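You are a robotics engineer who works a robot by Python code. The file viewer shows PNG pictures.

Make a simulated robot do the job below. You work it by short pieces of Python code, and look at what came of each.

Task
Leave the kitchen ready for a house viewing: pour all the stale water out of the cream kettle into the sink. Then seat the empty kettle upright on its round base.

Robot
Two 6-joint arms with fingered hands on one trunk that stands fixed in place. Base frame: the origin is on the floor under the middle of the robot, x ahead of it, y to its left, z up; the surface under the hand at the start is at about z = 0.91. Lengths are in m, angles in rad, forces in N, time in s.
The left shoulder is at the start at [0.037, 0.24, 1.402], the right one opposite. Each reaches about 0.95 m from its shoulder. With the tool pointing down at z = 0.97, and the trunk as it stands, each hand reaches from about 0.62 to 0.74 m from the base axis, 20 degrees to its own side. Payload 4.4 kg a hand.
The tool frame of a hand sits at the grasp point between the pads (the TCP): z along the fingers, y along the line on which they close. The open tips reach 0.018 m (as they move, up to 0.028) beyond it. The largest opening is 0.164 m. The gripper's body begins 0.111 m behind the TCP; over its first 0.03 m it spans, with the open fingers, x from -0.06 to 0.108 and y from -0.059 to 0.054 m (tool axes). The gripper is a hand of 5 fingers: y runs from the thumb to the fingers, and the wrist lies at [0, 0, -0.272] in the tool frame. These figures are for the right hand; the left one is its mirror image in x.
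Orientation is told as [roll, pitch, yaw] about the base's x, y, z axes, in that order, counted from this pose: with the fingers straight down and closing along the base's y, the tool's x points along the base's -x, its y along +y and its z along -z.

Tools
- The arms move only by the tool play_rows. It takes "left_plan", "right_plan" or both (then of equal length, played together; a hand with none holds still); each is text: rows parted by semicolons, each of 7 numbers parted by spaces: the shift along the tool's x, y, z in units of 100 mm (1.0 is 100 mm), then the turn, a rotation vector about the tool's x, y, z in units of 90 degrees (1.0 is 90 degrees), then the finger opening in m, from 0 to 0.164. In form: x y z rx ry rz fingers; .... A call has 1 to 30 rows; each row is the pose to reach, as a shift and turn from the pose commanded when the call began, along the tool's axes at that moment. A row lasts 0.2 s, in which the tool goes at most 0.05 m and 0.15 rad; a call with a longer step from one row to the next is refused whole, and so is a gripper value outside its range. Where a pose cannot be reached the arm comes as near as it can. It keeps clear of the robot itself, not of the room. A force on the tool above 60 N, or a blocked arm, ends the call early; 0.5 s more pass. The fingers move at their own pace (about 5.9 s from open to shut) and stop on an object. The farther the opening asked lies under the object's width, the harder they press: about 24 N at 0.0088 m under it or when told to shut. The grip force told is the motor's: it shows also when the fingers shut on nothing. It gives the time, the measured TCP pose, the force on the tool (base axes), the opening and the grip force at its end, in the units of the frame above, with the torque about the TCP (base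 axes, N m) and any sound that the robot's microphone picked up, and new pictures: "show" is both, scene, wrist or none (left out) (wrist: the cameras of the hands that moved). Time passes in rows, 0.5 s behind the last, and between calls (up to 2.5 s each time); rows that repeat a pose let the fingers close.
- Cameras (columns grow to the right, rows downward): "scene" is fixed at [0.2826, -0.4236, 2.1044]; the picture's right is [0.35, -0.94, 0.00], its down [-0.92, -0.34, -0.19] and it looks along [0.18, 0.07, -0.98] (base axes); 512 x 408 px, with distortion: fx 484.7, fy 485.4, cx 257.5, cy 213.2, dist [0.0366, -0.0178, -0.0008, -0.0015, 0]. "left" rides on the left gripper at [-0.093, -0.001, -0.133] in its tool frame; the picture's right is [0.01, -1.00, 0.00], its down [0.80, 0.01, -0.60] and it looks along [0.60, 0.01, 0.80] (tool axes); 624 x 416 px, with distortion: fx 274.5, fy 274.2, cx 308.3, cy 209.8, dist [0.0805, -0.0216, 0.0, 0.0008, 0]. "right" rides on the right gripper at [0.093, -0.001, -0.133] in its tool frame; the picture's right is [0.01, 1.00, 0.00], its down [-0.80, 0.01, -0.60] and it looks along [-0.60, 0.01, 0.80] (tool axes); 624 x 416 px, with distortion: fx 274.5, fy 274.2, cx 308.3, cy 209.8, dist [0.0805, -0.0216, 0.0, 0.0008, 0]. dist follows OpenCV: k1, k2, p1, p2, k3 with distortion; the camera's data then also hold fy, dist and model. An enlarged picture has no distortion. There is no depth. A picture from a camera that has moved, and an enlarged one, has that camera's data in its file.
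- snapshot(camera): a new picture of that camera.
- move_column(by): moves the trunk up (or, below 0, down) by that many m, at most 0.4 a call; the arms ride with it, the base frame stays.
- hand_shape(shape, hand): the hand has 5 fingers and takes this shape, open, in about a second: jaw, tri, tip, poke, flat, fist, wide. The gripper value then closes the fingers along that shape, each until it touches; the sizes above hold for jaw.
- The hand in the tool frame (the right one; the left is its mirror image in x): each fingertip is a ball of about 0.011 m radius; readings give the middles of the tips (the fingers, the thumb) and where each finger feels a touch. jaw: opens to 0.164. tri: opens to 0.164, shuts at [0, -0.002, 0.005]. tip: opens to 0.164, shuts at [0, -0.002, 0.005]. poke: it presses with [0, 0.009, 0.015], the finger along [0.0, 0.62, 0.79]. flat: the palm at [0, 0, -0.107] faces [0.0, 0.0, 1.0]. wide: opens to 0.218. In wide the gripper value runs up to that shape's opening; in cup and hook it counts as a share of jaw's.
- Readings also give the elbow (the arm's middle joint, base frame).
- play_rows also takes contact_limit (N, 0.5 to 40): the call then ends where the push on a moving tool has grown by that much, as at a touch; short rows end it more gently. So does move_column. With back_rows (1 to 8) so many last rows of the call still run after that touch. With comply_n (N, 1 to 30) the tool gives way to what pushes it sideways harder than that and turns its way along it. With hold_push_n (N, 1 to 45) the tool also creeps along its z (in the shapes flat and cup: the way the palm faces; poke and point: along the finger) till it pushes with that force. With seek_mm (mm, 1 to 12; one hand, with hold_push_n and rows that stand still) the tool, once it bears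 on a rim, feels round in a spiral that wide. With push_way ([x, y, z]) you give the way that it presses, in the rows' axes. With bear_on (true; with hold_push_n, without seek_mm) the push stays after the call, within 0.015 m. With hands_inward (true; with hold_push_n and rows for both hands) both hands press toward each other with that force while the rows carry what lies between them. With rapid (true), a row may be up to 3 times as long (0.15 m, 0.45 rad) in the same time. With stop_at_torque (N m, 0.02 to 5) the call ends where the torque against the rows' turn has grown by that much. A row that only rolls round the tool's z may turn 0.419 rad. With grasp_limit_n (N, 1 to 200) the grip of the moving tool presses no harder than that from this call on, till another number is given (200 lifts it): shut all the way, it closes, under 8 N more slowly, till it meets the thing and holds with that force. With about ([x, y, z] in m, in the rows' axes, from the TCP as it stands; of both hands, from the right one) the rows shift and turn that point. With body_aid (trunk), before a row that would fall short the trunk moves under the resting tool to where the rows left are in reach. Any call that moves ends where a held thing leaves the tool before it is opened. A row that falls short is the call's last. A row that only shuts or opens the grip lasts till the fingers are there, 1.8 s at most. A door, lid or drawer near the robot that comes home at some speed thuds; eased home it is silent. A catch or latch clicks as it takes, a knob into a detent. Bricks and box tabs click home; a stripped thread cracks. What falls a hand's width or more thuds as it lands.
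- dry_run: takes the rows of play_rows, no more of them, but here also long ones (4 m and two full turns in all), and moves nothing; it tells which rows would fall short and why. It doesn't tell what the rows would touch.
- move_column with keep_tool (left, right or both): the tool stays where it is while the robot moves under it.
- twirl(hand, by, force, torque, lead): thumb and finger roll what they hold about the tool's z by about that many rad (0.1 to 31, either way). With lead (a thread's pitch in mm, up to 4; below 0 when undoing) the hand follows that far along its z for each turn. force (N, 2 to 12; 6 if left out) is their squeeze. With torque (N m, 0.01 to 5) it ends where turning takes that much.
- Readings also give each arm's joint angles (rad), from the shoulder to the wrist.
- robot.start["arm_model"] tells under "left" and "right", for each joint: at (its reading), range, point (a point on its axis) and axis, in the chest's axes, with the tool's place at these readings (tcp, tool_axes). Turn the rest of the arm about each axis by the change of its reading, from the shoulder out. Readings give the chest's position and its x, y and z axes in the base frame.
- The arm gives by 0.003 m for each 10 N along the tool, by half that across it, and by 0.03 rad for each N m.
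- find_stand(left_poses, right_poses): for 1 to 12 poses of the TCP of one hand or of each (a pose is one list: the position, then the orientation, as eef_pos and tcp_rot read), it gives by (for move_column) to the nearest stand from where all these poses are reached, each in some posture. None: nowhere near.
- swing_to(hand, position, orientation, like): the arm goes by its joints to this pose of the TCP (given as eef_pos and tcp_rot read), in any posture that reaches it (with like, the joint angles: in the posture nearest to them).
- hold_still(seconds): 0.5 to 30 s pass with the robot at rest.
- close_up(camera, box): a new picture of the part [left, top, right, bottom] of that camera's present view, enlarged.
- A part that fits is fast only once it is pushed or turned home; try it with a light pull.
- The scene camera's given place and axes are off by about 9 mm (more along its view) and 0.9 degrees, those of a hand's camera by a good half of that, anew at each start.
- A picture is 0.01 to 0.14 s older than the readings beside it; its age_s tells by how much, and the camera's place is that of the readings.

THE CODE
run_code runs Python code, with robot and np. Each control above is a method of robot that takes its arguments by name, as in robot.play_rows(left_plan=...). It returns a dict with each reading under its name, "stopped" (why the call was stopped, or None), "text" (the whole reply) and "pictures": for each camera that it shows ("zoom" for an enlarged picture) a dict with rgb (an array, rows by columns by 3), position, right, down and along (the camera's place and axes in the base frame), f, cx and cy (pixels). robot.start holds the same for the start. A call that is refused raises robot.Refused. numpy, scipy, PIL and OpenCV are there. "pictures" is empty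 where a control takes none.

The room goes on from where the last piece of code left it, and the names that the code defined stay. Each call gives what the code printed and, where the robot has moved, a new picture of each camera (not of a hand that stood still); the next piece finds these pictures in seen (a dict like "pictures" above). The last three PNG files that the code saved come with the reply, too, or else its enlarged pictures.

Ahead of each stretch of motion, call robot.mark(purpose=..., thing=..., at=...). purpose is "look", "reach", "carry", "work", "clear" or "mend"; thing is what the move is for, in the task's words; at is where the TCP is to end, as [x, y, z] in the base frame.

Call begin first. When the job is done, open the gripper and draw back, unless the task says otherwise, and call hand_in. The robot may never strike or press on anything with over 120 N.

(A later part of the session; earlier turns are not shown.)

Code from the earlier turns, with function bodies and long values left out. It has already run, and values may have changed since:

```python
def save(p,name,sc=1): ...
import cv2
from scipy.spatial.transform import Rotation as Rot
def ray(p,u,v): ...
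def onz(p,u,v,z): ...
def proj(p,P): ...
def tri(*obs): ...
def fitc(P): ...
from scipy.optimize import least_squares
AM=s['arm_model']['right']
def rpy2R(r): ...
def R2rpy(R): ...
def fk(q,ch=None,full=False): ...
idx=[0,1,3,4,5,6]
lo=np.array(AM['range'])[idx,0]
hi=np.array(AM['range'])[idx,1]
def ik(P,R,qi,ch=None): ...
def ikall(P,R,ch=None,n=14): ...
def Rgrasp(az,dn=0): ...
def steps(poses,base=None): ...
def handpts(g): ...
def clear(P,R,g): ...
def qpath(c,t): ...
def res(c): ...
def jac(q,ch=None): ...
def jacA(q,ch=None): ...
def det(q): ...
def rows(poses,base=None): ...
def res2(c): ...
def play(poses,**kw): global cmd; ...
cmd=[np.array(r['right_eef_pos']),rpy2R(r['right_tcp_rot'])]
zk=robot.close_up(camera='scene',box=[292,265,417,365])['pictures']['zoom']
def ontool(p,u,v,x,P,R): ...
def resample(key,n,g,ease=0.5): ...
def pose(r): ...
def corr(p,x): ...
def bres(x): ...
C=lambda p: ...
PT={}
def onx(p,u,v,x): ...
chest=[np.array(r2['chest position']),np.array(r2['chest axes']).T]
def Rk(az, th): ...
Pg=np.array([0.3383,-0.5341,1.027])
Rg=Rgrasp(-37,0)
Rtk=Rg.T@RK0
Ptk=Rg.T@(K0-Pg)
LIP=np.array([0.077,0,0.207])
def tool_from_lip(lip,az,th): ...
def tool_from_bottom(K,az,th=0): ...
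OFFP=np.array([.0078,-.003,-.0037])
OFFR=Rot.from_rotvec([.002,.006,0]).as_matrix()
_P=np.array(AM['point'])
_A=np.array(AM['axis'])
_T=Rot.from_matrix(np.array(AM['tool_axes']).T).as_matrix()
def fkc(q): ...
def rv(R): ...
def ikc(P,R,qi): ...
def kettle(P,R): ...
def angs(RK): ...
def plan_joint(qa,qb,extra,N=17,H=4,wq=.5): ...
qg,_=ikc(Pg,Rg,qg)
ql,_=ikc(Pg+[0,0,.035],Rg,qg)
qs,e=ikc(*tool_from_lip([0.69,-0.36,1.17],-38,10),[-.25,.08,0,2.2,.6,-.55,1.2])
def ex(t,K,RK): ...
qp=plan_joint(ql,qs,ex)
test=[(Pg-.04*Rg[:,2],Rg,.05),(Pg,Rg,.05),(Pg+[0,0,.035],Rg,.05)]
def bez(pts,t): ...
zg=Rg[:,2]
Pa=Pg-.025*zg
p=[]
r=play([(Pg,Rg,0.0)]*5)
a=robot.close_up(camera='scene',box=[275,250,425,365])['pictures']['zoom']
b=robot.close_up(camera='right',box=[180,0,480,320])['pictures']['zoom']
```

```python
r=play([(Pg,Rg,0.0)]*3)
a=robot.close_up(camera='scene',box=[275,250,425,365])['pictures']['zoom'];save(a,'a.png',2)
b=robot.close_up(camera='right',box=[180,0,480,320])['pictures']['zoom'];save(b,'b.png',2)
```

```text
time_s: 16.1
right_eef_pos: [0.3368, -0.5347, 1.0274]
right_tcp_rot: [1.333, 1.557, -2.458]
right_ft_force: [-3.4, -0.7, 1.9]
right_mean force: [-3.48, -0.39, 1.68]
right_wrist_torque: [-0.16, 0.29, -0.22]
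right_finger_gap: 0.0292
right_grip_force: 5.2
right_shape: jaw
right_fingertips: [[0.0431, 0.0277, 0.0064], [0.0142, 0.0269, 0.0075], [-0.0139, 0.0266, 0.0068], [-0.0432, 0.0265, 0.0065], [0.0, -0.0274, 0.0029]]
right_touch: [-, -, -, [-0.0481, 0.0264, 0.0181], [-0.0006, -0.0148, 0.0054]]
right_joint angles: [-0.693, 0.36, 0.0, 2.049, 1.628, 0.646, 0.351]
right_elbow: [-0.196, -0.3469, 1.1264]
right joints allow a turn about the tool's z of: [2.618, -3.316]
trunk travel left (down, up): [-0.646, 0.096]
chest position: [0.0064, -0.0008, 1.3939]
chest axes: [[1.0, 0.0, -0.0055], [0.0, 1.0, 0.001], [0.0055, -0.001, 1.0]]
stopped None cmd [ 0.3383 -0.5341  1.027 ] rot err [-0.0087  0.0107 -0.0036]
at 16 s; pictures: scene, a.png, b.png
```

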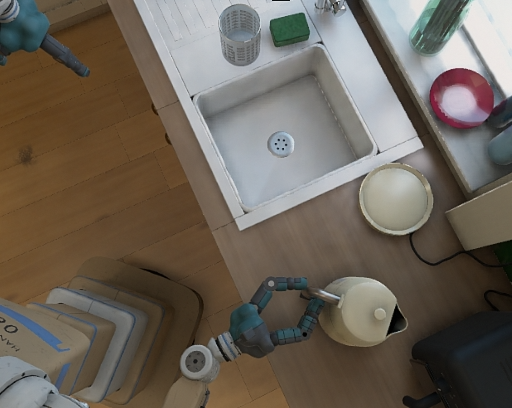

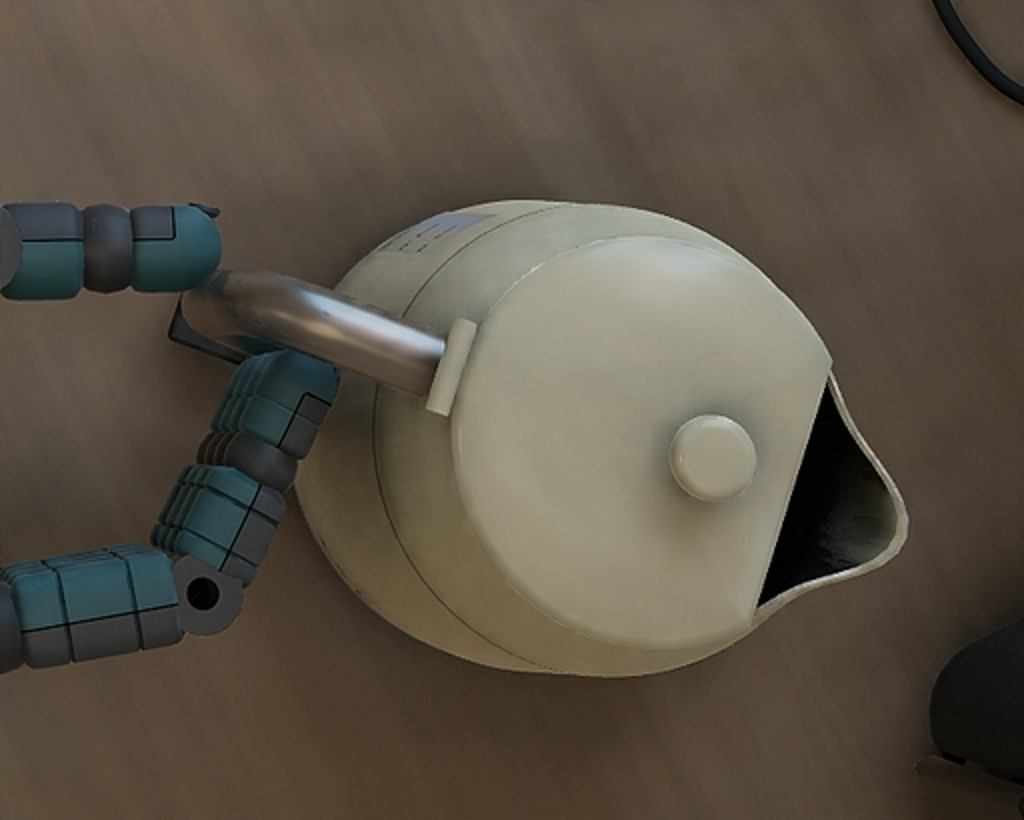

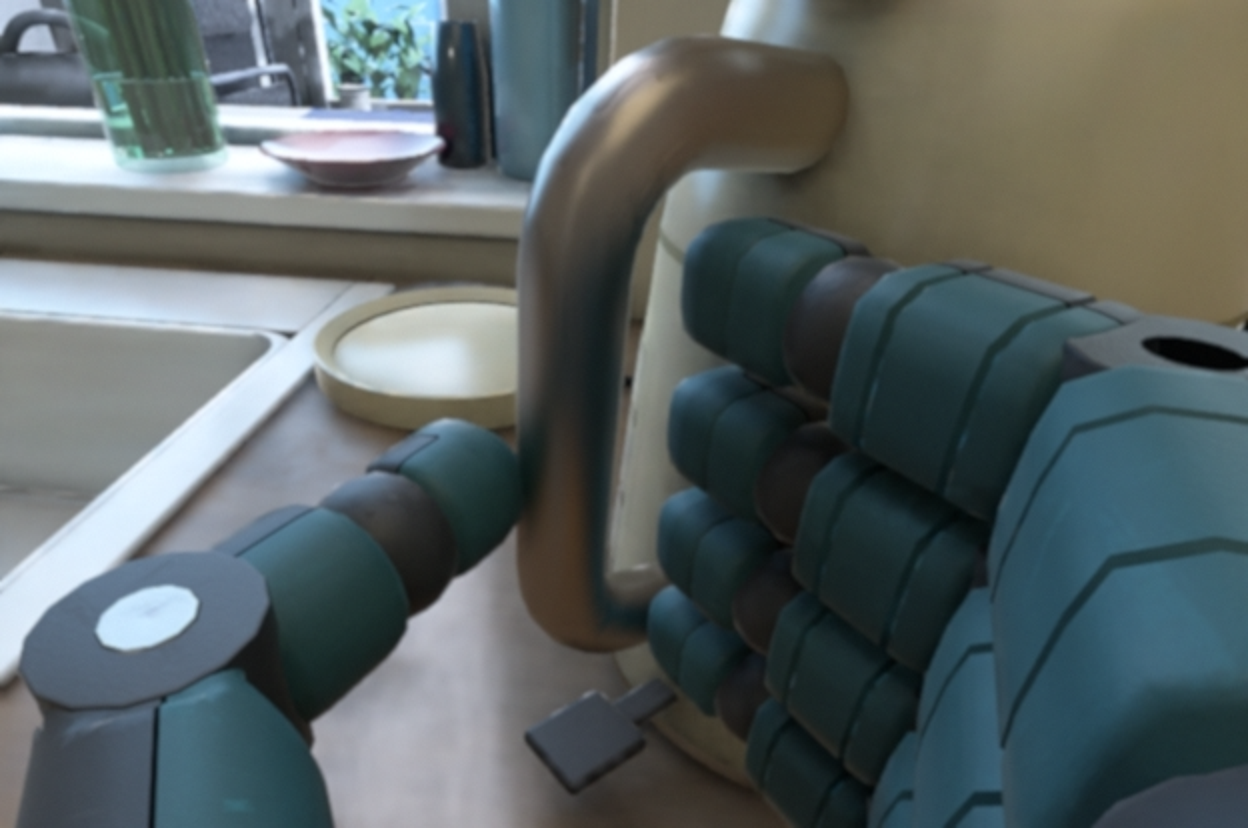

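```python
ca=C(a)
h1=onz(ca,465/2,323/2,1.1195);h2=onz(ca,438/2,412/2,1.1195);kn=onz(ca,357,229,1.142);sp=onz(ca,907/2,525/2,1.1165)
h1o=onz(C(zk),211,125.5,1.1195);h2o=onz(C(zk),193.5,180,1.1195);kno=onz(C(zk),360,205,1.142)
print(h1-h1o,h2-h2o,kn-kno,onz(ca,832/2,362/2,1.1225)-onz(C(zk),430,146,1.1225),onz(ca,169/2,337/2,.932)-onz(C(zk),32,135.5,.932))
# handle centre line in the kettle frame (forward, left, up), origin at the bottom centre
rc=.025
HL=[[-.06,0,.1845]]+[[-.1210+rc-rc*np.sin(t),0,.1866-rc+rc*np.cos(t)] for t in np.linspace(0,np.pi/2,7)]+[[-.1232+rc-rc*np.cos(t),0,.0655+rc-rc*np.sin(t)] for t in np.linspace(0,np.pi/2,7)]+[[-.075,0,.062]]
HL=np.array(HL);HD=np.vstack([np.linspace(p_,q_,30) for p_,q_ in zip(HL,HL[1:])]+[np.linspace(HL[7],HL[8],200)])
def grasp_k(phi,pit,rol,zt,dep):
    R=Rgrasp(phi,pit)@Rot.from_euler('z',rol,degrees=True).as_matrix()
    return np.array([-.1222,0,zt])-dep*R[:,2],R
def contacts(P,R):
    out=[]
    for x,z,sg,rr in [(.043,.0066,1,.011),(.0143,.0066,1,.011),(-.0143,.0066,1,.011),(-.043,.0066,1,.011),(0,.003,-1,.013)]:
        for y in np.arange(.045,0,-.0001):
            c=P+R@[x,sg*y,z];d=np.linalg.norm(HD-c,axis=1);i=d.argmin()
            if d[i]<rr+.011: break
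        out.append((round(y,4),np.round(R.T@(HD[i]-c)/d[i],2)))
    return out
for g in [(54,0,0,.1174,.0075),(43,10,-4,.122,.002),(43,12,-3.5,.122,.002),(40,10,-3.5,.122,.002),(40,10,-3,.125,.002),(47,12,-4,.123,.002),(35,7,-2,.124,.002)]:
    print(g);[print('   ',c) for c in contacts(*grasp_k(*g))]
```

```text
[0.0012 0.0013 0.    ] [0.0019 0.0008 0.    ] [0.0006 0.0008 0.    ] [0.0001 0.0002 0.    ] [0.0026 0.0012 0.    ]
(54, 0, 0, 0.1174, 0.0075)
    (np.float64(0.0229), array([ 0.1 , -0.99,  0.08]))
    (np.float64(0.0222), array([ 0.02, -1.  ,  0.05]))
    (np.float64(0.0215), array([ 0.03, -1.  ,  0.03]))
    (np.float64(0.0328), array([-0.41, -0.58,  0.7 ]))
    (np.float64(0.0237), array([-0.03,  0.98,  0.18]))
(43, 10, -4, 0.122, 0.002)
    (np.float64(0.025), array([ 0.74, -0.6 , -0.31]))
    (np.float64(0.0222), array([ 0.04, -0.95, -0.32]))
    (np.float64(0.0206), array([ 0.07, -0.99, -0.12]))
    (np.float64(0.0207), array([-0.26, -0.86,  0.44]))
    (np.float64(0.0241), array([-0.09,  1.  , -0.03]))
(43, 12, -3.5, 0.122, 0.002)
    (np.float64(0.0232), array([ 0.73, -0.55, -0.41]))
    (np.float64(0.0219), array([ 0.02, -0.94, -0.34]))
    (np.float64(0.0207), array([ 0.06, -0.99, -0.1 ]))
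    (np.float64(0.0205), array([-0.13, -0.9 ,  0.41]))
    (np.float64(0.024), array([-0.09,  1.  , -0.03]))
(40, 10, -3.5, 0.122, 0.002)
    (np.float64(0.024), array([ 0.72, -0.62, -0.31]))
    (np.float64(0.022), array([ 0.03, -0.95, -0.31]))
    (np.float64(0.0207), array([ 0.05, -0.99, -0.12]))
    (np.float64(0.0208), array([-0.16, -0.92,  0.35]))
    (np.float64(0.024), array([-0.09,  1.  , -0.03]))
(40, 10, -3, 0.125, 0.002)
    (np.float64(0.0281), array([ 0.89, -0.44,  0.11]))
    (np.float64(0.022), array([ 0.01, -0.95, -0.31]))
    (np.float64(0.0209), array([ 0.05, -0.99, -0.12]))
    (np.float64(0.0203), array([-0.21, -0.93,  0.3 ]))
    (np.float64(0.024), array([-0.08,  1.  , -0.03]))
(47, 12, -4, 0.123, 0.002)
    (np.float64(0.0302), array([ 0.98, -0.17,  0.1 ]))
    (np.float64(0.022), array([ 0.02, -0.94, -0.34]))
    (np.float64(0.0206), array([ 0.08, -0.99, -0.1 ]))
    (np.float64(0.0201), array([-0.17, -0.9 ,  0.4 ]))
    (np.float64(0.024), array([-0.1 ,  0.99, -0.02]))
(35, 7, -2, 0.124, 0.002)
    (np.float64(0.0245), array([ 0.65, -0.75, -0.13]))
    (np.float64(0.0219), array([ 0.02, -0.96, -0.27]))
    (np.float64(0.021), array([ 0.04, -0.99, -0.15]))
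    (np.float64(0.0217), array([-0.23, -0.95,  0.23]))
    (np.float64(0.0239), array([-0.06,  1.  , -0.04]))
at 16 s; pictures: none, as the robot has not moved
```

```python
for g in [(45,11,-3,.1205,.002),(44,11,-3.3,.121,.002),(43,10,-3.3,.121,.002)]:
    print(g);[print('   ',c) for c in contacts(*grasp_k(*g))]
K0=np.array([0.3437,-0.6578,0.91]);RK0=Rk(-90.2,0)
pk,rk=grasp_k(44,11,-3.3,.121,.002)
Pg2=K0+RK0@pk;Rg2=RK0@rk;Rtk=Rg2.T@RK0;Ptk=Rg2.T@(K0-Pg2)
qg,e=ikc(Pg2,Rg2,qg);ql,_=ikc(Pg2+[0,0,.035],Rg2,qg);print(Pg2,qg,e,ql)
for az in(-35,-45,-55,-65):
    q=np.array([0.5,.5,0,1.5,.8,-1,2.]);print('az',az)
    for th in(125,110,90,70,50,30,10):
        P,R=tool_from_lip([0.68,-0.36,0.965+0.207*max(np.cos(np.radians(th)),0)],az,th);q,e=ikc(P,R,q);print('  ',th,P,q,round(e,4),det(q).round(4))
qs,e=ikc(*tool_from_lip([0.69,-0.37,1.17],-38,10),[-.25,.08,0,2.2,.6,-.55,1.2]);print(qs,e)
qp=plan_joint(ql,qs,ex)
for t in np.linspace(0,1,13)[1:]:
    q=qp(t);P,R=fkc(q);K,RK=kettle(P,R);print(q,K,angs(RK).round(1))
```

```text
(45, 11, -3, 0.1205, 0.002)
    (np.float64(0.022), array([ 0.32, -0.78, -0.54]))
    (np.float64(0.0218), array([ 0.02, -0.94, -0.33]))
    (np.float64(0.0208), array([ 0.06, -0.99, -0.11]))
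    (np.float64(0.0222), array([-0.22, -0.84,  0.5 ]))
    (np.float64(0.0241), array([-0.07,  1.  , -0.03]))
(44, 11, -3.3, 0.121, 0.002)
    (np.float64(0.0226), array([ 0.54, -0.68, -0.49]))
    (np.float64(0.0219), array([ 0.01, -0.95, -0.33]))
    (np.float64(0.0207), array([ 0.05, -0.99, -0.11]))
    (np.float64(0.0215), array([-0.22, -0.85,  0.48]))
    (np.float64(0.0241), array([-0.08,  1.  , -0.03]))
(43, 10, -3.3, 0.121, 0.002)
    (np.float64(0.0231), array([ 0.55, -0.71, -0.44]))
    (np.float64(0.022), array([ 0.03, -0.95, -0.32]))
    (np.float64(0.0207), array([ 0.05, -0.99, -0.12]))
    (np.float64(0.0218), array([-0.24, -0.85,  0.46]))
    (np.float64(0.0241), array([-0.08,  1.  , -0.03]))
[ 0.3428 -0.5342  1.0314] [-0.6247  0.3112  0.      2.2198  2.1524  0.8412 -0.2546] 1.5069453844034595e-10 [-0.6275  0.3809  0.      2.3217  2.2491  0.936  -0.3236]
az -35
   125 [ 0.716  -0.3869  1.1784] [ 1.1905  0.7663  0.      0.1761  1.4128 -1.8605  2.0555] 0.0867 -0.0
   110 [ 0.6695 -0.3543  1.1828] [ 1.2308  0.7485  0.      0.1761  1.3027 -1.8638  1.877 ] 0.0116 -0.0
   90 [ 0.6091 -0.312   1.1656] [ 0.6324  0.8326  0.      1.365   1.5292 -1.6536  2.2847] 0.0 -0.0447
   70 [ 0.5571 -0.2756  1.195 ] [ 0.4167  0.9714  0.      1.9294  1.4231 -1.4228  2.4514] 0.0 -0.0256
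   50 [ 0.5199 -0.2495  1.1967] [ 0.2442  0.9912  0.      2.3066  1.085  -1.2969  2.5341] 0.0 -0.0124
   30 [ 0.5018 -0.2369  1.1704] [ 0.0327  0.6476  0.      2.4995  0.5783 -1.309   2.2332] 0.0 -0.0091
   10 [ 0.5052 -0.2393  1.1194] [-0.2484  0.1961  0.      2.4105  0.3373 -0.8984  1.5523] 0.0 -0.0099
az -45
   125 [ 0.7108 -0.3927  1.1784] [ 1.1641  0.7868  0.      0.176   1.472  -1.7908  2.1327] 0.0573 -0.0
   110 [ 0.6707 -0.3526  1.1828] [ 0.9708  0.7823  0.      0.6518  1.5019 -1.7732  2.2361] 0.0 -0.0312
   90 [ 0.6185 -0.3004  1.1656] [ 0.5706  0.8305  0.      1.5108  1.4553 -1.5338  2.5012] 0.0 -0.0421
   70 [ 0.5736 -0.2556  1.195 ] [ 0.45    0.8446  0.      2.0119  1.1857 -1.4913  2.6811] 0.0 -0.0248
   50 [ 0.5415 -0.2234  1.1967] [ 0.363   0.607   0.      2.3419  0.7208 -1.6553  2.5834] 0.0 -0.0144
   30 [ 0.5259 -0.2078  1.1704] [ 0.1335  0.0537  0.      2.484   0.1174 -1.5782  1.9245] 0.0 -0.0101
   10 [ 0.5288 -0.2108  1.1194] [-0.2164 -0.3335  0.      2.3692  0.0471 -0.9223  1.2612] 0.0 -0.0092
az -55
   125 [ 0.7047 -0.3976  1.1784] [ 1.1399  0.8037  0.      0.1759  1.5211 -1.7217  2.2035] 0.0262 -0.0
   110 [ 0.6721 -0.3511  1.1828] [ 0.7871  0.8234  0.      0.9823  1.5792 -1.6056  2.5086] 0.0 -0.0436
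   90 [ 0.6298 -0.2906  1.1656] [ 0.5331  0.8058  0.      1.63    1.3264 -1.4543  2.7211] 0.0 -0.0392
   70 [ 0.5934 -0.2387  1.195 ] [ 0.5011  0.674   0.      2.0536  0.9227 -1.6163  2.8389] 0.0 -0.0252
   50 [ 0.5673 -0.2014  1.1967] [ 0.4476  0.2438  0.      2.307   0.2942 -1.8532  2.473 ] 0.0 -0.0158
   30 [ 0.5547 -0.1834  1.1704] [ 0.1733 -0.401   0.      2.3775 -0.3291 -1.4557  1.6999] 0.0 -0.0107
   10 [ 0.557  -0.1868  1.1194] [-0.0986 -0.4014  0.      2.2506 -0.1883 -0.8754  1.409 ] 0.032 -0.0111
az -65
   125 [ 0.6978 -0.4013  1.1784] [ 0.9482  0.8315  0.      0.4937  1.6546 -1.6174  2.4403] 0.0 -0.022
   110 [ 0.6738 -0.3498  1.1828] [ 0.6575  0.8566  0.      1.2181  1.5665 -1.4374  2.7414] 0.0 -0.0448
   90 [ 0.6426 -0.283   1.1656] [ 0.5186  0.7549  0.      1.7226  1.1528 -1.4251  2.9357] 0.0 -0.0369
   70 [ 0.6158 -0.2255  1.195 ] [ 0.5575  0.488   0.      2.0512  0.6417 -1.736   2.9192] 0.0 -0.0263
   50 [ 0.5965 -0.1843  1.1967] [ 0.5111 -0.0259  0.      2.2083 -0.1051 -1.849   2.3805] 0.0 -0.0186
   30 [ 0.5872 -0.1643  1.1704] [ 0.312  -0.4014  0.      2.2047 -0.5136 -1.434   1.8961] 0.0231 -0.0158
   10 [ 0.589  -0.168   1.1194] [ 0.0705 -0.4014  0.      2.0772 -0.5052 -0.8731  1.7087] 0.0587 -0.0154
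[-0.2023  0.1169  0.      2.3839  0.2516 -0.9279  1.5489] 1.7659115095969654e-12
[-0.7269  0.5161  0.      2.3528  2.2868  0.7765 -0.2427] [ 0.3752 -0.6322  0.9531] [-78.5  -0.3   0. ]
[-0.8102  0.6584  0.      2.3643  2.2599  0.6255 -0.11  ] [ 0.4025 -0.5948  0.9572] [-67.  -0.   0.]
[-0.861   0.8021  0.      2.3478  2.1373  0.4881  0.0971] [ 0.4295 -0.5529  0.9598] [-55.7   0.1   0.1]
[-0.866   0.9251  0.      2.3101  1.9304  0.3629  0.3627] [ 0.4575 -0.5075  0.9605] [-44.7   0.3   0.1]
[-0.8223  0.9977  0.      2.2694  1.6768  0.2408  0.6476] [ 0.4845 -0.4613  0.9602] [-34.8   0.6   0. ]
[-0.7411  0.9976  0.      2.2447  1.4134  0.1081  0.9133] [ 0.5091 -0.4181  0.9602] [-27.6   1.1  -0. ]
[-0.643   0.9211  0.      2.2461  1.1602 -0.0465  1.1378] [ 0.5307 -0.3798  0.9602] [-23.7   1.8   0.1]
[-0.5464  0.7848  0.      2.2709  0.9243 -0.224   1.3137] [ 0.5497 -0.3494  0.96  ] [-23.2   2.8   0.1]
[-0.4588  0.6163  0.      2.3072  0.7109 -0.4136  1.4395] [ 0.5661 -0.3305  0.9609] [-25.7   4.1   0.1]
[-0.3762  0.4416  0.      2.3416  0.5278 -0.599   1.5151] [ 0.5802 -0.3215  0.9644] [-30.    5.8  -0. ]
[-0.2914  0.2749  0.      2.3667  0.3782 -0.7697  1.5458] [ 0.5923 -0.3141  0.9709] [-34.4   7.6  -0.1]
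[-0.2023  0.1169  0.      2.3839  0.2516 -0.9279  1.5489] [ 0.6019 -0.3012  0.9795] [-38.  10.   0.]
at 16 s; pictures: none, as the robot has not moved
```

```python
pk,rk=grasp_k(45,11,-3.1,.1207,.002)
Pg2=K0+RK0@pk;Rg2=RK0@rk;Rtk=Rg2.T@RK0;Ptk=Rg2.T@(K0-Pg2)
Pc=Pg2+[0,.0008,.0005]
robot.mark(purpose='mend',thing='cream kettle',at=[float(x) for x in Pc])
p=resample([(cmd[0],cmd[1]),(Pc,Rg2)],5,.04,.7)
r=play(p+[(Pc,Rg2,0.)]*3)
a=robot.close_up(camera='scene',box=[275,250,425,365])['pictures']['zoom'];save(a,'a.png',2)
b=robot.close_up(camera='right',box=[180,0,480,320])['pictures']['zoom'];save(b,'b.png',2)
```

```text
time_s: 20.0
right_eef_pos: [0.3426, -0.5352, 1.0301]
right_tcp_rot: [0.313, 1.366, 2.67]
right_ft_force: [-0.6, -1.1, -0.4]
right_mean force: [-0.9, -2.44, 0.86]
right_wrist_torque: [-0.02, 0.31, -0.15]
right_finger_gap: 0.0182
right_grip_force: 24.0
right_shape: jaw
right_fingertips: [[0.043, 0.0168, 0.006], [0.0141, 0.0173, 0.006], [-0.0146, 0.0164, 0.0054], [-0.0427, 0.0178, 0.0058], [-0.0007, -0.0238, 0.0032]]
right_touch: [[0.0462, 0.011, -0.0002], [0.0143, 0.0092, 0.0031], [-0.0143, 0.0068, 0.0047], [-0.0438, 0.0108, 0.0112], [-0.0005, -0.013, 0.0014]]
right_joint angles: [-0.634, 0.333, 0.0, 2.218, 2.161, 0.833, -0.244]
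right_elbow: [-0.1777, -0.3441, 1.1106]
right joints allow a turn about the tool's z of: [3.142, -2.618]
trunk travel left (down, up): [-0.646, 0.096]
chest position: [0.0061, -0.0014, 1.3935]
chest axes: [[1.0, 0.0001, -0.0062], [-0.0001, 1.0, 0.0012], [0.0062, -0.0012, 1.0]]
stopped None cmd [ 0.3427 -0.5334  1.0316] rot err [-0.0048  0.0087 -0.0001]
at 20 s; pictures: scene, right, a.png, b.png
```

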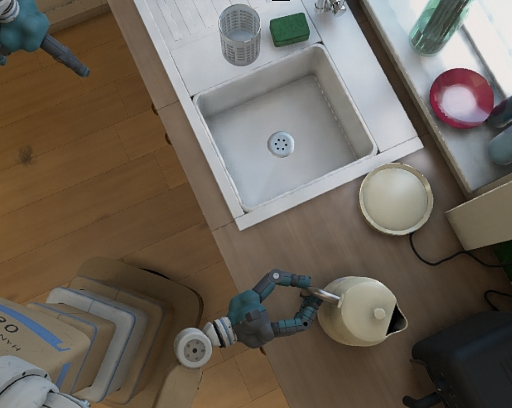

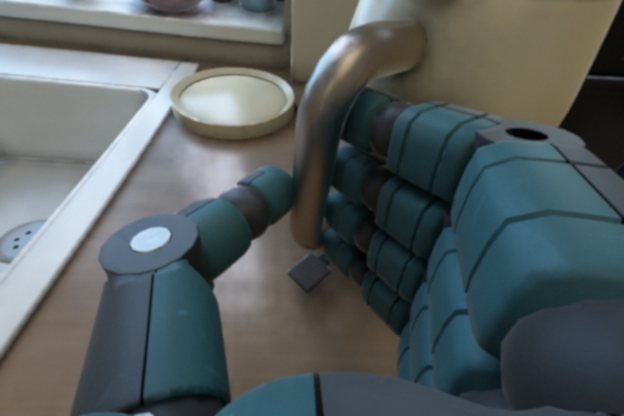

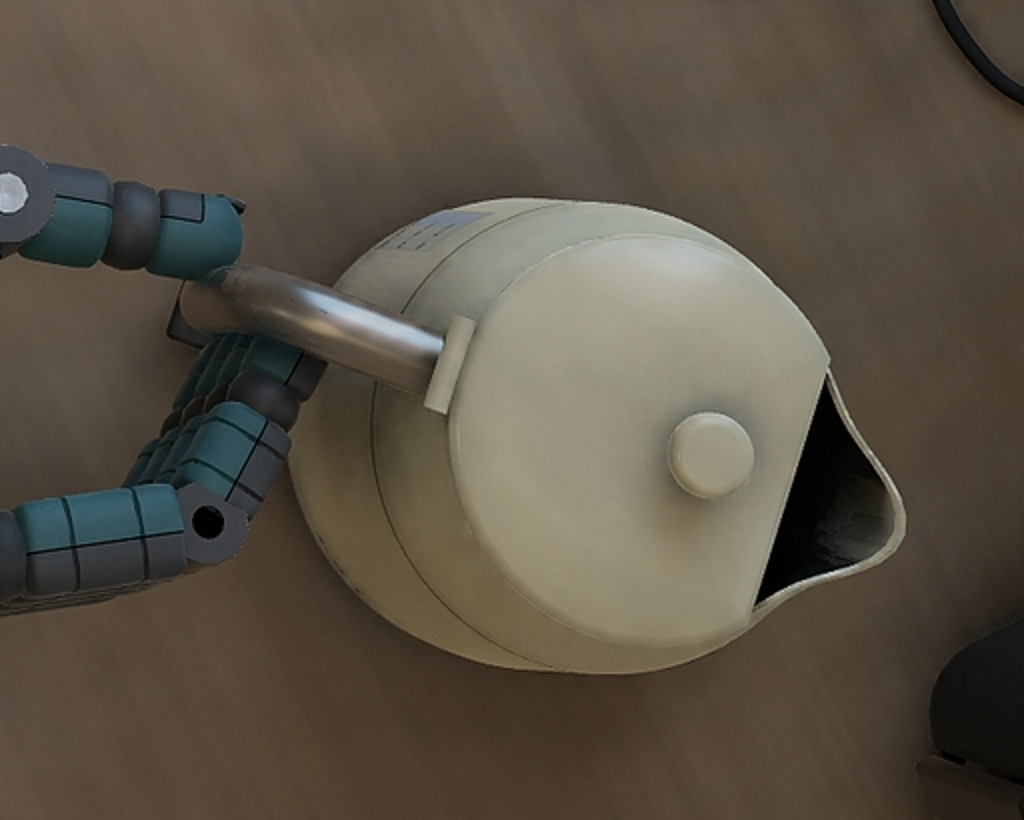

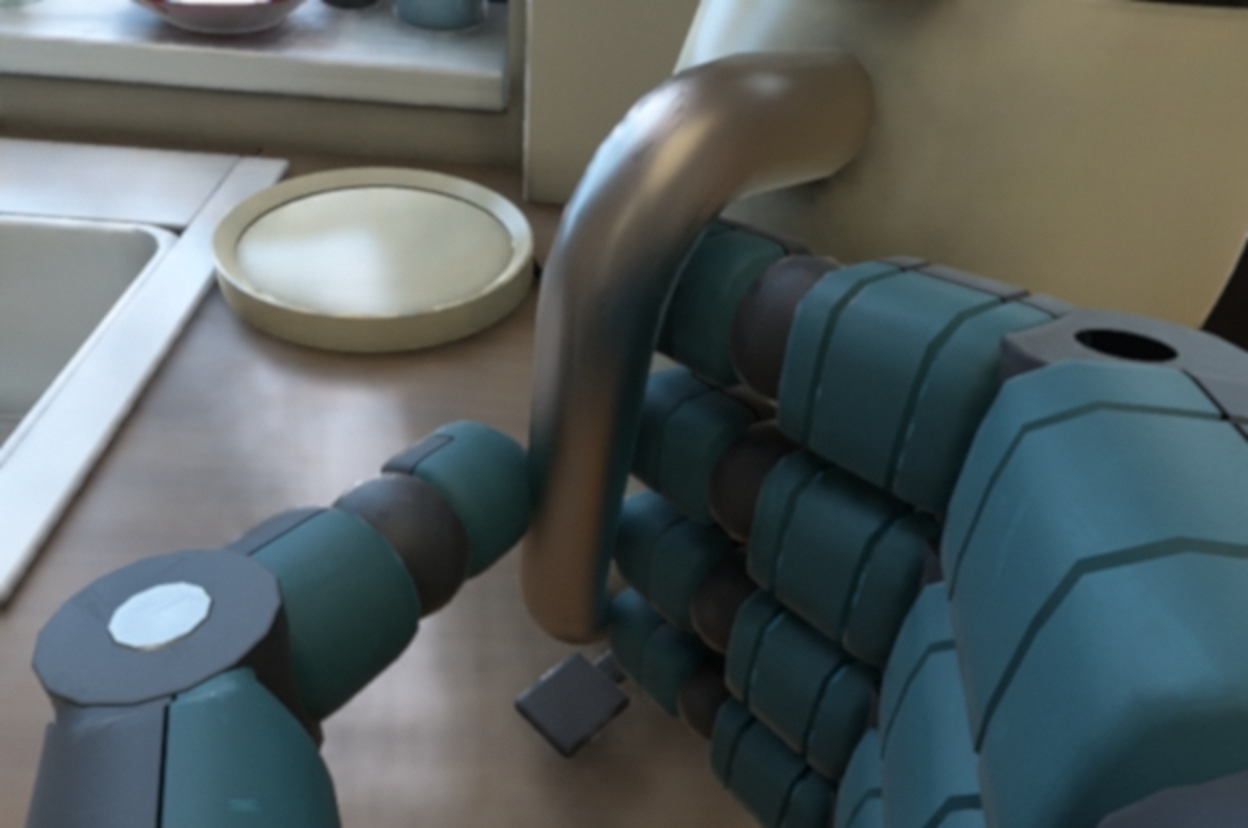

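```python
rg=r;R4=seen['right'];S4=seen['scene'];a4=a;b4=b
w4=robot.close_up(camera='right',box=[255,215,375,305])['pictures']['zoom']
v4=robot.close_up(camera='right',box=[140,45,320,160])['pictures']['zoom']
u4=robot.close_up(camera='right',box=[320,0,624,150])['pictures']['zoom']
K0=np.array([0.3445,-0.6568,0.91])
Pm,Rm=pose(rg);Rtk=Rm.T@RK0;Ptk=Rm.T@(K0-Pm);Rtk0=Rtk.copy();Ptk0=Ptk.copy()
robot.mark(purpose='carry',thing='cream kettle',at=[0.51,-0.25,1.12])
Rl=Rot.from_rotvec(-RK0[:,1]*np.radians(3)).as_matrix()@cmd[1]
p=resample([(cmd[0],cmd[1]),(cmd[0]+[0,.003,.035],Rl)],7,0.,.8)
r=play(p)
a=robot.close_up(camera='scene',box=[275,250,425,365])['pictures']['zoom'];save(a,'a.png',2)
b=robot.close_up(camera='right',box=[180,0,480,320])['pictures']['zoom'];save(b,'b.png',2)
```

```text
time_s: 22.1
right_eef_pos: [0.3416, -0.5316, 1.0642]
right_tcp_rot: [0.486, 1.385, 2.846]
right_ft_force: [0.5, -0.1, -14.2]
right_wrist_torque: [1.43, 0.12, -0.04]
right_finger_gap: 0.0184
right_grip_force: 23.9
right_shape: jaw
right_fingertips: [[0.0432, 0.018, 0.0075], [0.0138, 0.0177, 0.0077], [-0.0135, 0.0183, 0.0065], [-0.0432, 0.0179, 0.007], [-0.0001, -0.0243, 0.0013]]
right_touch: [[0.0461, 0.014, 0.0011], [0.0146, 0.0087, 0.0024], -, [-0.0454, 0.0106, 0.0098], [-0.0021, -0.0136, 0.0001]]
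right_joint angles: [-0.648, 0.354, 0.0, 2.302, 2.178, 0.873, -0.309]
right_elbow: [-0.1792, -0.3488, 1.1172]
right joints allow a turn about the tool's z of: [3.316, -2.618]
trunk travel left (down, up): [-0.646, 0.096]
chest position: [0.0085, -0.004, 1.3938]
chest axes: [[1.0, 0.0, -0.0071], [0.0, 1.0, 0.0025], [0.0071, -0.0025, 1.0]]
stopped None cmd [ 0.3427 -0.5304  1.0666] rot err [0.0093 0.0037 0.0059]
at 22 s; pictures: scene, right, a.png, b.png
```

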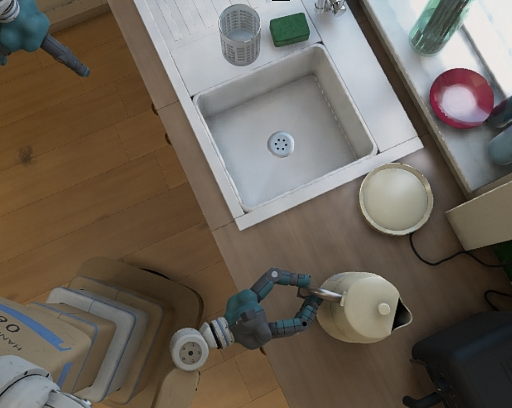

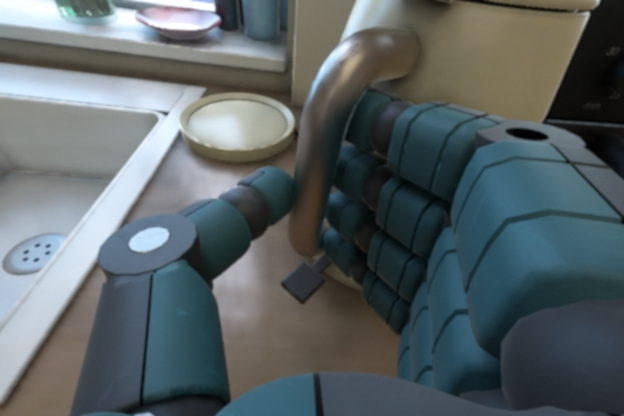

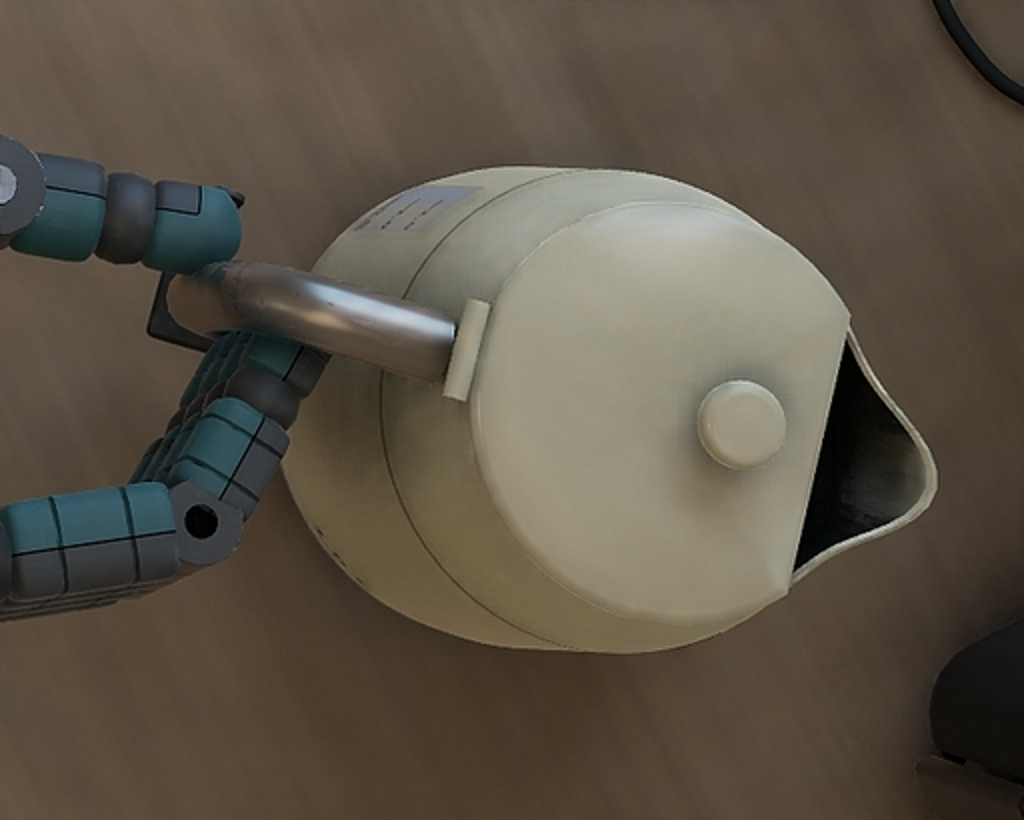

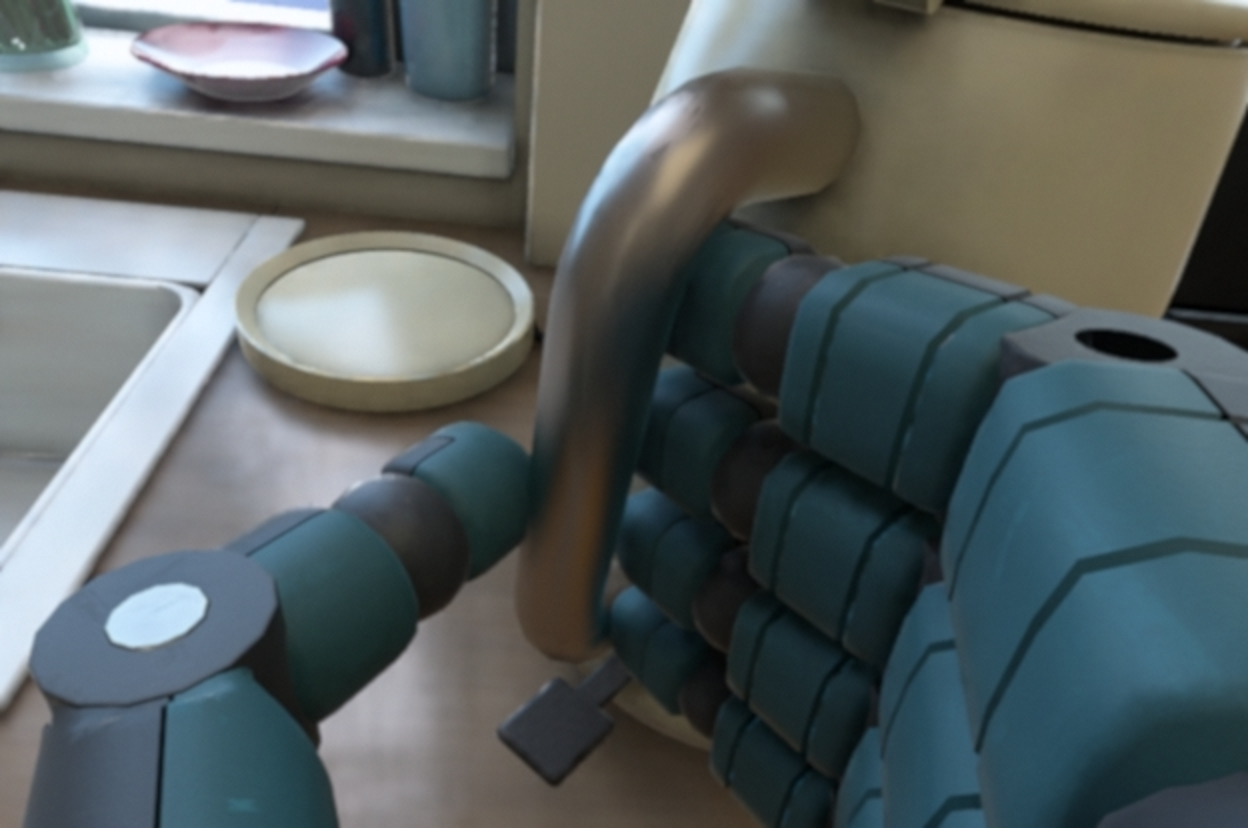

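```python
RKi=Rk(-89.2,0);Ki=np.array([0.3435,-0.659,0.91])
FT={k:RKi.T@(PT[k]-Ki) for k in('swA','swB','swC','hinge','hinge2','knob','lidc')};FT['spout']=np.array([.077,0,.2065])
def kpose(obs,K,RK):
    def f(x):
        R=Rot.from_rotvec(x[3:]).as_matrix()@RK;o=[]
        for k,p,u,v in obs:
            c,d=ray(C(p),u/2,v/2);e=K+x[:3]+R@FT[k]-c;o+=list((e-d*(e@d))/(0.0004+0.0004*np.linalg.norm(e)))
        return o
    so_=least_squares(f,np.zeros(6));x=so_.x
    return K+x[:3],Rot.from_rotvec(x[3:]).as_matrix()@RK,so_.cost
o4=[('hinge2',a4,463,320),('hinge',a4,436,409),('knob',a4,711,454),('lidc',a4,830,358),('spout',a4,905,521),('swA',a4,168,334),('swA',b4,568,750),('swB',b4,517,705),('swC',b4,627,701)]
K4,RK4,c=kpose(o4,K0,RK0);print(K4,angs(RK4),c)
o5=[('hinge2',a,478,301),('hinge',a,455,398),('knob',a,742,424),('lidc',a,850,316),('spout',a,937,480),('swA',a,149,331),('swA',b,555,780),('swB',b,500,733),('swC',b,612,724)]
K5,RK5,c=kpose(o5,*kettle(*pose(r)));print(K5,angs(RK5),c)
Kp,Rp_=kettle(*pose(r));print('rigid',Kp,angs(Rp_))
r5=r;a5=a;b5=b
```

```text
[ 0.3492 -0.6573  0.9052] [-88.9809   0.1987   0.7343] 10.968620848069689
[ 0.3547 -0.6451  0.9355] [-85.1676   2.8174   0.3852] 7.36614983002956
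rigid [ 0.3449 -0.6577  0.9488] [-89.8465  -2.1874   0.2877]
at 22 s; pictures: none, as the robot has not moved
```

```python
K5c=K5+(K0-K4);RK5c=RK5@RK4.T@RK0;print(K5c,angs(RK5c))
Rtk=cmd[1].T@RK5c;Ptk=cmd[1].T@(K5c-cmd[0])
ql,e=ikc(cmd[0],cmd[1],r['right_joint angles']);print(ql,r['right_joint angles'])
def pourpose(th):
    t=(th-20)/100
    lip=[0.68-0.03*t,-0.355+0.02*t,0.965+0.207*max(np.cos(np.radians(th)),0)]
    return tool_from_lip(lip,-36-14*t-9*t*t,th)
q=np.array([-.1,.3,0,2.4,.4,-1.1,1.8]);QP={}
for th in range(20,131,10):
    P,R=pourpose(th);q,e=ikc(P,R,q);QP[th]=q;print(th,P,q,round(e,4),det(q).round(4))
def ex(t,K,RK):
    a=np.radians(angs(RK));return [a[2]*4,(a[1]-np.radians(2+18*t**4))*4,max(.94+.022*min(t*5,1)-K[2],0)*40]
qp=plan_joint(ql,QP[20],ex)
for t in np.linspace(0,1,15)[1:]:
    q=qp(t);P,R=fkc(q);K,RK=kettle(P,R);print(q,K,angs(RK).round(1))
def timed(qp,n,g,ease=.6):
    TT=np.linspace(0,1,200);Q=[qp(t) for t in TT];F=[fkc(q) for q in Q]
    L=np.r_[0,np.cumsum([np.linalg.norm([np.linalg.norm(F[i][0]-F[i-1][0])/.05,np.linalg.norm(rv(F[i-1][1].T@F[i][1]))/.15,np.abs(Q[i]-Q[i-1]).max()/.3]) for i in range(1,200)])]
    u=np.arange(1,n+1)/n;u=u-ease*np.sin(2*np.pi*u)/(2*np.pi)
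    return [(*fkc(qp(t)),g) for t in np.interp(u*L[-1],L,TT)]
carry=timed(qp,30,0.);print(steps(carry).max(0))
print(robot.dry_run(right_plan=rows(carry))['text'])
print(robot.dry_run(right_plan=rows(carry[1::2]+[(*pourpose(th),0.) for th in range(30,131,10)]))['text'])
```

```text
[ 0.35   -0.6445  0.9403] [-86.3868   2.6107  -0.4047]
[-0.6376  0.342   0.      2.3009  2.1703  0.8773 -0.3213] [-0.648, 0.354, 0.0, 2.302, 2.178, 0.873, -0.309]
20 [ 0.5059 -0.2297  1.146 ] [-0.1503  0.0922  0.      2.4934  0.2114 -1.1464  1.6333] 0.0 -0.0091
30 [ 0.507  -0.2237  1.1682] [ 0.035   0.2368  0.      2.5133  0.265  -1.4365  1.9295] 0.0064 -0.0095
40 [ 0.5135 -0.2215  1.1843] [ 0.1981  0.3999  0.      2.5038  0.4176 -1.6427  2.23  ] 0.0 -0.0098
50 [ 0.5251 -0.2234  1.1936] [ 0.3223  0.5605  0.      2.4172  0.6355 -1.6971  2.486 ] 0.0 -0.012
60 [ 0.5409 -0.2296  1.1961] [ 0.4018  0.6755  0.      2.2908  0.8364 -1.6711  2.6476] 0.0 -0.0159
70 [ 0.56   -0.2404  1.1915] [ 0.4506  0.7452  0.      2.1355  1.0023 -1.6198  2.7244] 0.0 -0.0212
80 [ 0.5812 -0.2557  1.18  ] [ 0.4829  0.7804  0.      1.9561  1.1408 -1.5697  2.7408] 0.0 -0.028
90 [ 0.6032 -0.2755  1.162 ] [ 0.5104  0.7916  0.      1.7519  1.2617 -1.5309  2.7145] 0.0 -0.0356
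100 [ 0.6248 -0.2992  1.1739] [ 0.5913  0.8243  0.      1.5332  1.4056 -1.543   2.7068] 0.0 -0.0417
110 [ 0.6447 -0.3264  1.1795] [ 0.67    0.838   0.      1.2882  1.5205 -1.5695  2.6732] 0.0 -0.0455
120 [ 0.6615 -0.356   1.1786] [ 0.7567  0.8396  0.      1.0052  1.6083 -1.6098  2.6137] 0.0 -0.0436
130 [ 0.6744 -0.3872  1.1712] [ 0.8845  0.8317  0.      0.628   1.6537 -1.6697  2.5012] 0.0 -0.0297
[-0.7453  0.407   0.      2.3491  2.1671  0.7153 -0.2618] [ 0.368  -0.615   0.9515] [-76.4   2.   -0. ]
[-0.8365  0.4781  0.      2.3803  2.1282  0.5669 -0.172 ] [ 0.3832 -0.5773  0.9584] [-66.8   1.9   0.1]
[-0.8996  0.5523  0.      2.3882  2.03    0.4376 -0.0341] [ 0.3975 -0.5378  0.9615] [-57.7   1.9   0.1]
[-0.9297  0.6161  0.      2.3799  1.8675  0.3224  0.1507] [ 0.4127 -0.4963  0.9623] [-48.9   1.8   0.1]
[-0.9277  0.6518  0.      2.3703  1.655   0.2105  0.3656] [ 0.4286 -0.451   0.9623] [-40.6   1.8   0.3]
[-0.897   0.6488  0.      2.3701  1.4192  0.0929  0.5869] [ 0.4441 -0.4044  0.9622] [-33.4   2.1   0.3]
[-0.841   0.6099  0.      2.3792  1.1888 -0.032   0.7944] [ 0.4601 -0.3644  0.9621] [-28.4   2.7   0.3]
[-0.7626  0.5497  0.      2.3889  0.985  -0.1603  0.9771] [ 0.4797 -0.3367  0.9622] [-25.8   3.5   0.1]
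[-0.666   0.4842  0.      2.3902  0.8159 -0.2883  1.1332] [ 0.5036 -0.3201  0.962 ] [-25.2   4.7   0.2]
[-0.5577  0.4215  0.      2.3837  0.6775 -0.4195  1.2656] [ 0.5297 -0.3097  0.9617] [-25.8   6.4   0.3]
[-0.4463  0.3581  0.      2.3804  0.558  -0.5641  1.3781] [ 0.5536 -0.3007  0.9631] [-27.    8.7   0.2]
[-0.3398  0.2844  0.      2.3953  0.4446 -0.7334  1.4742] [ 0.5697 -0.2909  0.9685] [-29.   11.7   0. ]
[-0.2418  0.1945  0.      2.4353  0.3296 -0.9306  1.5574] [ 0.5737 -0.2807  0.9788] [-32.   15.3  -0.2]
[-0.1503  0.0922  0.      2.4934  0.2114 -1.1464  1.6333] [ 0.5642 -0.2709  0.9913] [-36.  20.   0.]
[0.0276 0.0859]
right hand would fall short: row 17 (row 17: the arm can't take that pose from this posture; short by 0.009 m and 0.017 rad; another posture of the arm reaches the last pose; with body_aid the robot looks for a place from which the rows are in reach)
right fingertips at the last pose, as now bent (base frame): [[0.529, -0.251, 1.179], [0.518, -0.249, 1.152], [0.507, -0.247, 1.127], [0.496, -0.245, 1.1], [0.504, -0.207, 1.146]]
right hand would fall short: row 16, 17 (row 16: joint 3 at its end (1 is at the shoulder); short by 0.01 m and 0.07 rad; another posture of the arm reaches the last pose; with body_aid the robot looks for a place from which the rows are in reach)
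right fingertips at the last pose, as now bent (base frame): [[0.682, -0.408, 1.129], [0.668, -0.391, 1.147], [0.654, -0.375, 1.165], [0.64, -0.358, 1.184], [0.694, -0.385, 1.183]]
at 22 s; pictures: scene
```

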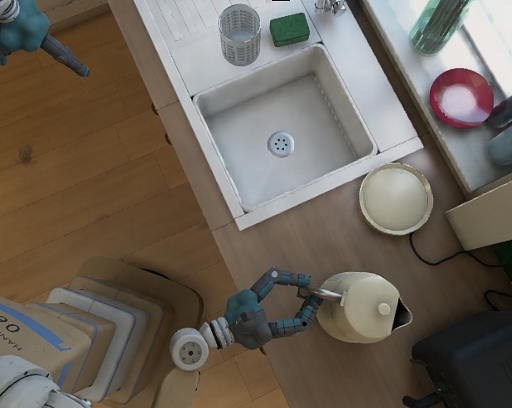

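```python
def pourpose(th):
    t=(th-20)/100;w=max(1-t,0)**1.6
    lip=[0.655+0.085*w,-0.335-0.05*w,0.965+0.207*max(np.cos(np.radians(th)),0)]
    return tool_from_lip(lip,-32-18*t-9*t*t,th)
q=np.array([-.1,.3,0,2.4,.4,-1.1,1.8]);QP={}
for th in range(20,131,10):
    P,R=pourpose(th);q,e=ikc(P,R,q);QP[th]=q;print(th,P,q,round(e,4),det(q).round(4))
def ex(t,K,RK):
    a=np.radians(angs(RK));return [a[2]*4,(a[1]-np.radians(2+28*t**5))*4,max(.94+.022*min(t*5,1)-K[2],0)*40]
qp=plan_joint(ql,QP[30],ex,H=5)
for t in np.linspace(0,1,15)[1:]:
    q=qp(t);P,R=fkc(q);K,RK=kettle(P,R);print(q,K,angs(RK).round(1),K+RK@LIP)
carry0=timed(qp,30,0.);print(steps(carry0).max(0))
for dz in(0,-.004,.004,-.008,.008):
    carry=[(P+[0,0,dz*np.sin(np.pi*(i+1)/30)],R,g) for i,(P,R,g) in enumerate(carry0)]
    d=robot.dry_run(right_plan=rows(carry))['text'].split('\n')[0];print(dz,d)
print(robot.dry_run(right_plan=rows(carry0[1::2]+[(*pourpose(th),0.) for th in range(40,131,10)]))['text'])
```

```text
20 [ 0.5576 -0.2721  1.146 ] [-0.0411  0.5205  0.      2.3135  0.4211 -0.9793  1.89  ] 0.0 -0.0131
30 [ 0.549  -0.2589  1.1682] [ 0.0818  0.5884  0.      2.3756  0.4971 -1.2441  2.1068] 0.0 -0.0127
40 [ 0.547  -0.2497  1.1843] [ 0.2149  0.6558  0.      2.3679  0.6279 -1.4312  2.3037] 0.0 -0.0132
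50 [ 0.5512 -0.2449  1.1936] [ 0.3286  0.71    0.      2.3035  0.7784 -1.5362  2.4655] 0.0 -0.0153
60 [ 0.5607 -0.2451  1.1961] [ 0.412   0.7476  0.      2.1974  0.9221 -1.5786  2.5814] 0.0 -0.0188
70 [ 0.5744 -0.2506  1.1915] [ 0.4676  0.7708  0.      2.0604  1.0499 -1.5819  2.6511] 0.0 -0.0239
80 [ 0.5914 -0.2616  1.18  ] [ 0.5043  0.7823  0.      1.8972  1.164  -1.5646  2.6795] 0.0 -0.0303
90 [ 0.6102 -0.2779  1.162 ] [ 0.5324  0.7841  0.      1.7072  1.2692 -1.5404  2.6708] 0.0 -0.0373
100 [ 0.6297 -0.2995  1.1739] [ 0.6108  0.8137  0.      1.5004  1.4021 -1.5557  2.6794] 0.0 -0.0428
110 [ 0.6487 -0.3257  1.1795] [ 0.6869  0.8284  0.      1.2628  1.5117 -1.5786  2.6574] 0.0 -0.0458
120 [ 0.6665 -0.356   1.1786] [ 0.7764  0.8313  0.      0.9746  1.5953 -1.614   2.6001] 0.0 -0.0432
130 [ 0.682  -0.3894  1.1712] [ 0.9315  0.8229  0.      0.546   1.6246 -1.6723  2.4635] 0.0 -0.0252
[-0.7004  0.4899  0.      2.3178  2.2081  0.7616 -0.2336] [ 0.3842 -0.6285  0.9524] [-76.2   1.9  -0. ] [ 0.4042 -0.7098  1.1568]
[-0.7485  0.6361  0.      2.3164  2.2041  0.649  -0.1115] [ 0.4154 -0.603   0.9584] [-66.3   1.8   0.1] [ 0.4488 -0.6796  1.1629]
[-0.7725  0.7721  0.      2.291   2.1388  0.5401  0.0544] [ 0.4454 -0.5748  0.9612] [-56.9   1.9   0.2] [ 0.4905 -0.6454  1.1655]
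[-0.7694  0.8826  0.      2.2501  2.0192  0.4336  0.247 ] [ 0.4741 -0.5452  0.9624] [-48.1   1.9   0.2] [ 0.5296 -0.6081  1.1667]
[-0.74    0.9544  0.      2.2069  1.8651  0.3276  0.4435] [ 0.5004 -0.5136  0.9628] [-40.1   2.1   0. ] [ 0.5649 -0.5681  1.1669]
[-0.6872  0.9842  0.      2.1702  1.6908  0.2213  0.6363] [ 0.5245 -0.4814  0.9633] [-33.3   2.3  -0.1] [ 0.596  -0.5282  1.167 ]
[-0.6168  0.9811  0.      2.1433  1.4994  0.1158  0.8347] [ 0.5473 -0.4503  0.9648] [-28.    2.8   0. ] [ 0.6241 -0.4913  1.1678]
[-0.5376  0.959   0.      2.1305  1.292   0.0101  1.0481] [ 0.5682 -0.4212  0.9674] [-24.2   3.7   0.2] [ 0.6503 -0.4587  1.169 ]
[-0.4589  0.9279  0.      2.139   1.0788 -0.1029  1.2706] [ 0.5854 -0.3939  0.9713] [-21.7   5.1   0.2] [ 0.6736 -0.4297  1.1706]
[-0.3827  0.8889  0.      2.1735  0.8811 -0.238   1.4833] [ 0.5974 -0.3682  0.977 ] [-20.8   7.2  -0. ] [ 0.6932 -0.4046  1.1726]
[-0.3006  0.8374  0.      2.2281  0.721  -0.4141  1.6702] [ 0.6045 -0.3452  0.984 ] [-21.7  10.3  -0.2] [ 0.7096 -0.3863  1.1739]
[-0.1986  0.7688  0.      2.2873  0.6094 -0.6446  1.8295] [ 0.6067 -0.3256  0.9907] [-24.4  15.   -0. ] [ 0.7233 -0.3784  1.1706]
[-0.0686  0.6836  0.      2.337   0.5409 -0.928   1.9714] [ 0.6016 -0.3062  0.9961] [-28.7  21.8   0.2] [ 0.7314 -0.378   1.1597]
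[ 0.0818  0.5884  0.      2.3756  0.4971 -1.2441  2.1068] [ 0.5855 -0.2823  1.0035] [-33.9  30.    0. ] [ 0.7268 -0.3772  1.1443]
[0.0254 0.0943]
0 every row is in reach
-0.004 right hand would fall short: row 17 (row 17: the arm can't take that pose from this posture; short by 0.013 m and 0.035 rad; another posture of the arm reaches the last pose; with body_aid the robot looks for a place from which the rows are in reach)
0.004 every row is in reach
-0.008 right hand would fall short: row 17, 18, 19, 20, 21, 22, 23, 24, 25, 26, 27, 28, 29, 30 (row 17: the arm can't take that pose from this posture; short by 0.015 m and 0.035 rad; another posture of the arm reaches the last pose; with body_aid the robot looks for a place from which the rows are in reach)
0.008 right hand would fall short: row 17, 18, 19, 20, 21, 22, 23, 24, 25, 26, 27, 28, 29, 30 (row 17: the arm can't take that pose from this posture; short by 0.006 m and 0.017 rad; another posture of the arm reaches the last pose; with body_aid the robot looks for a place from which the rows are in reach)
every row is in reach
right fingertips at the last pose, as now bent (base frame): [[0.69, -0.411, 1.129], [0.675, -0.393, 1.147], [0.662, -0.377, 1.165], [0.647, -0.36, 1.184], [0.701, -0.387, 1.183]]
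at 22 s; pictures: scene
```

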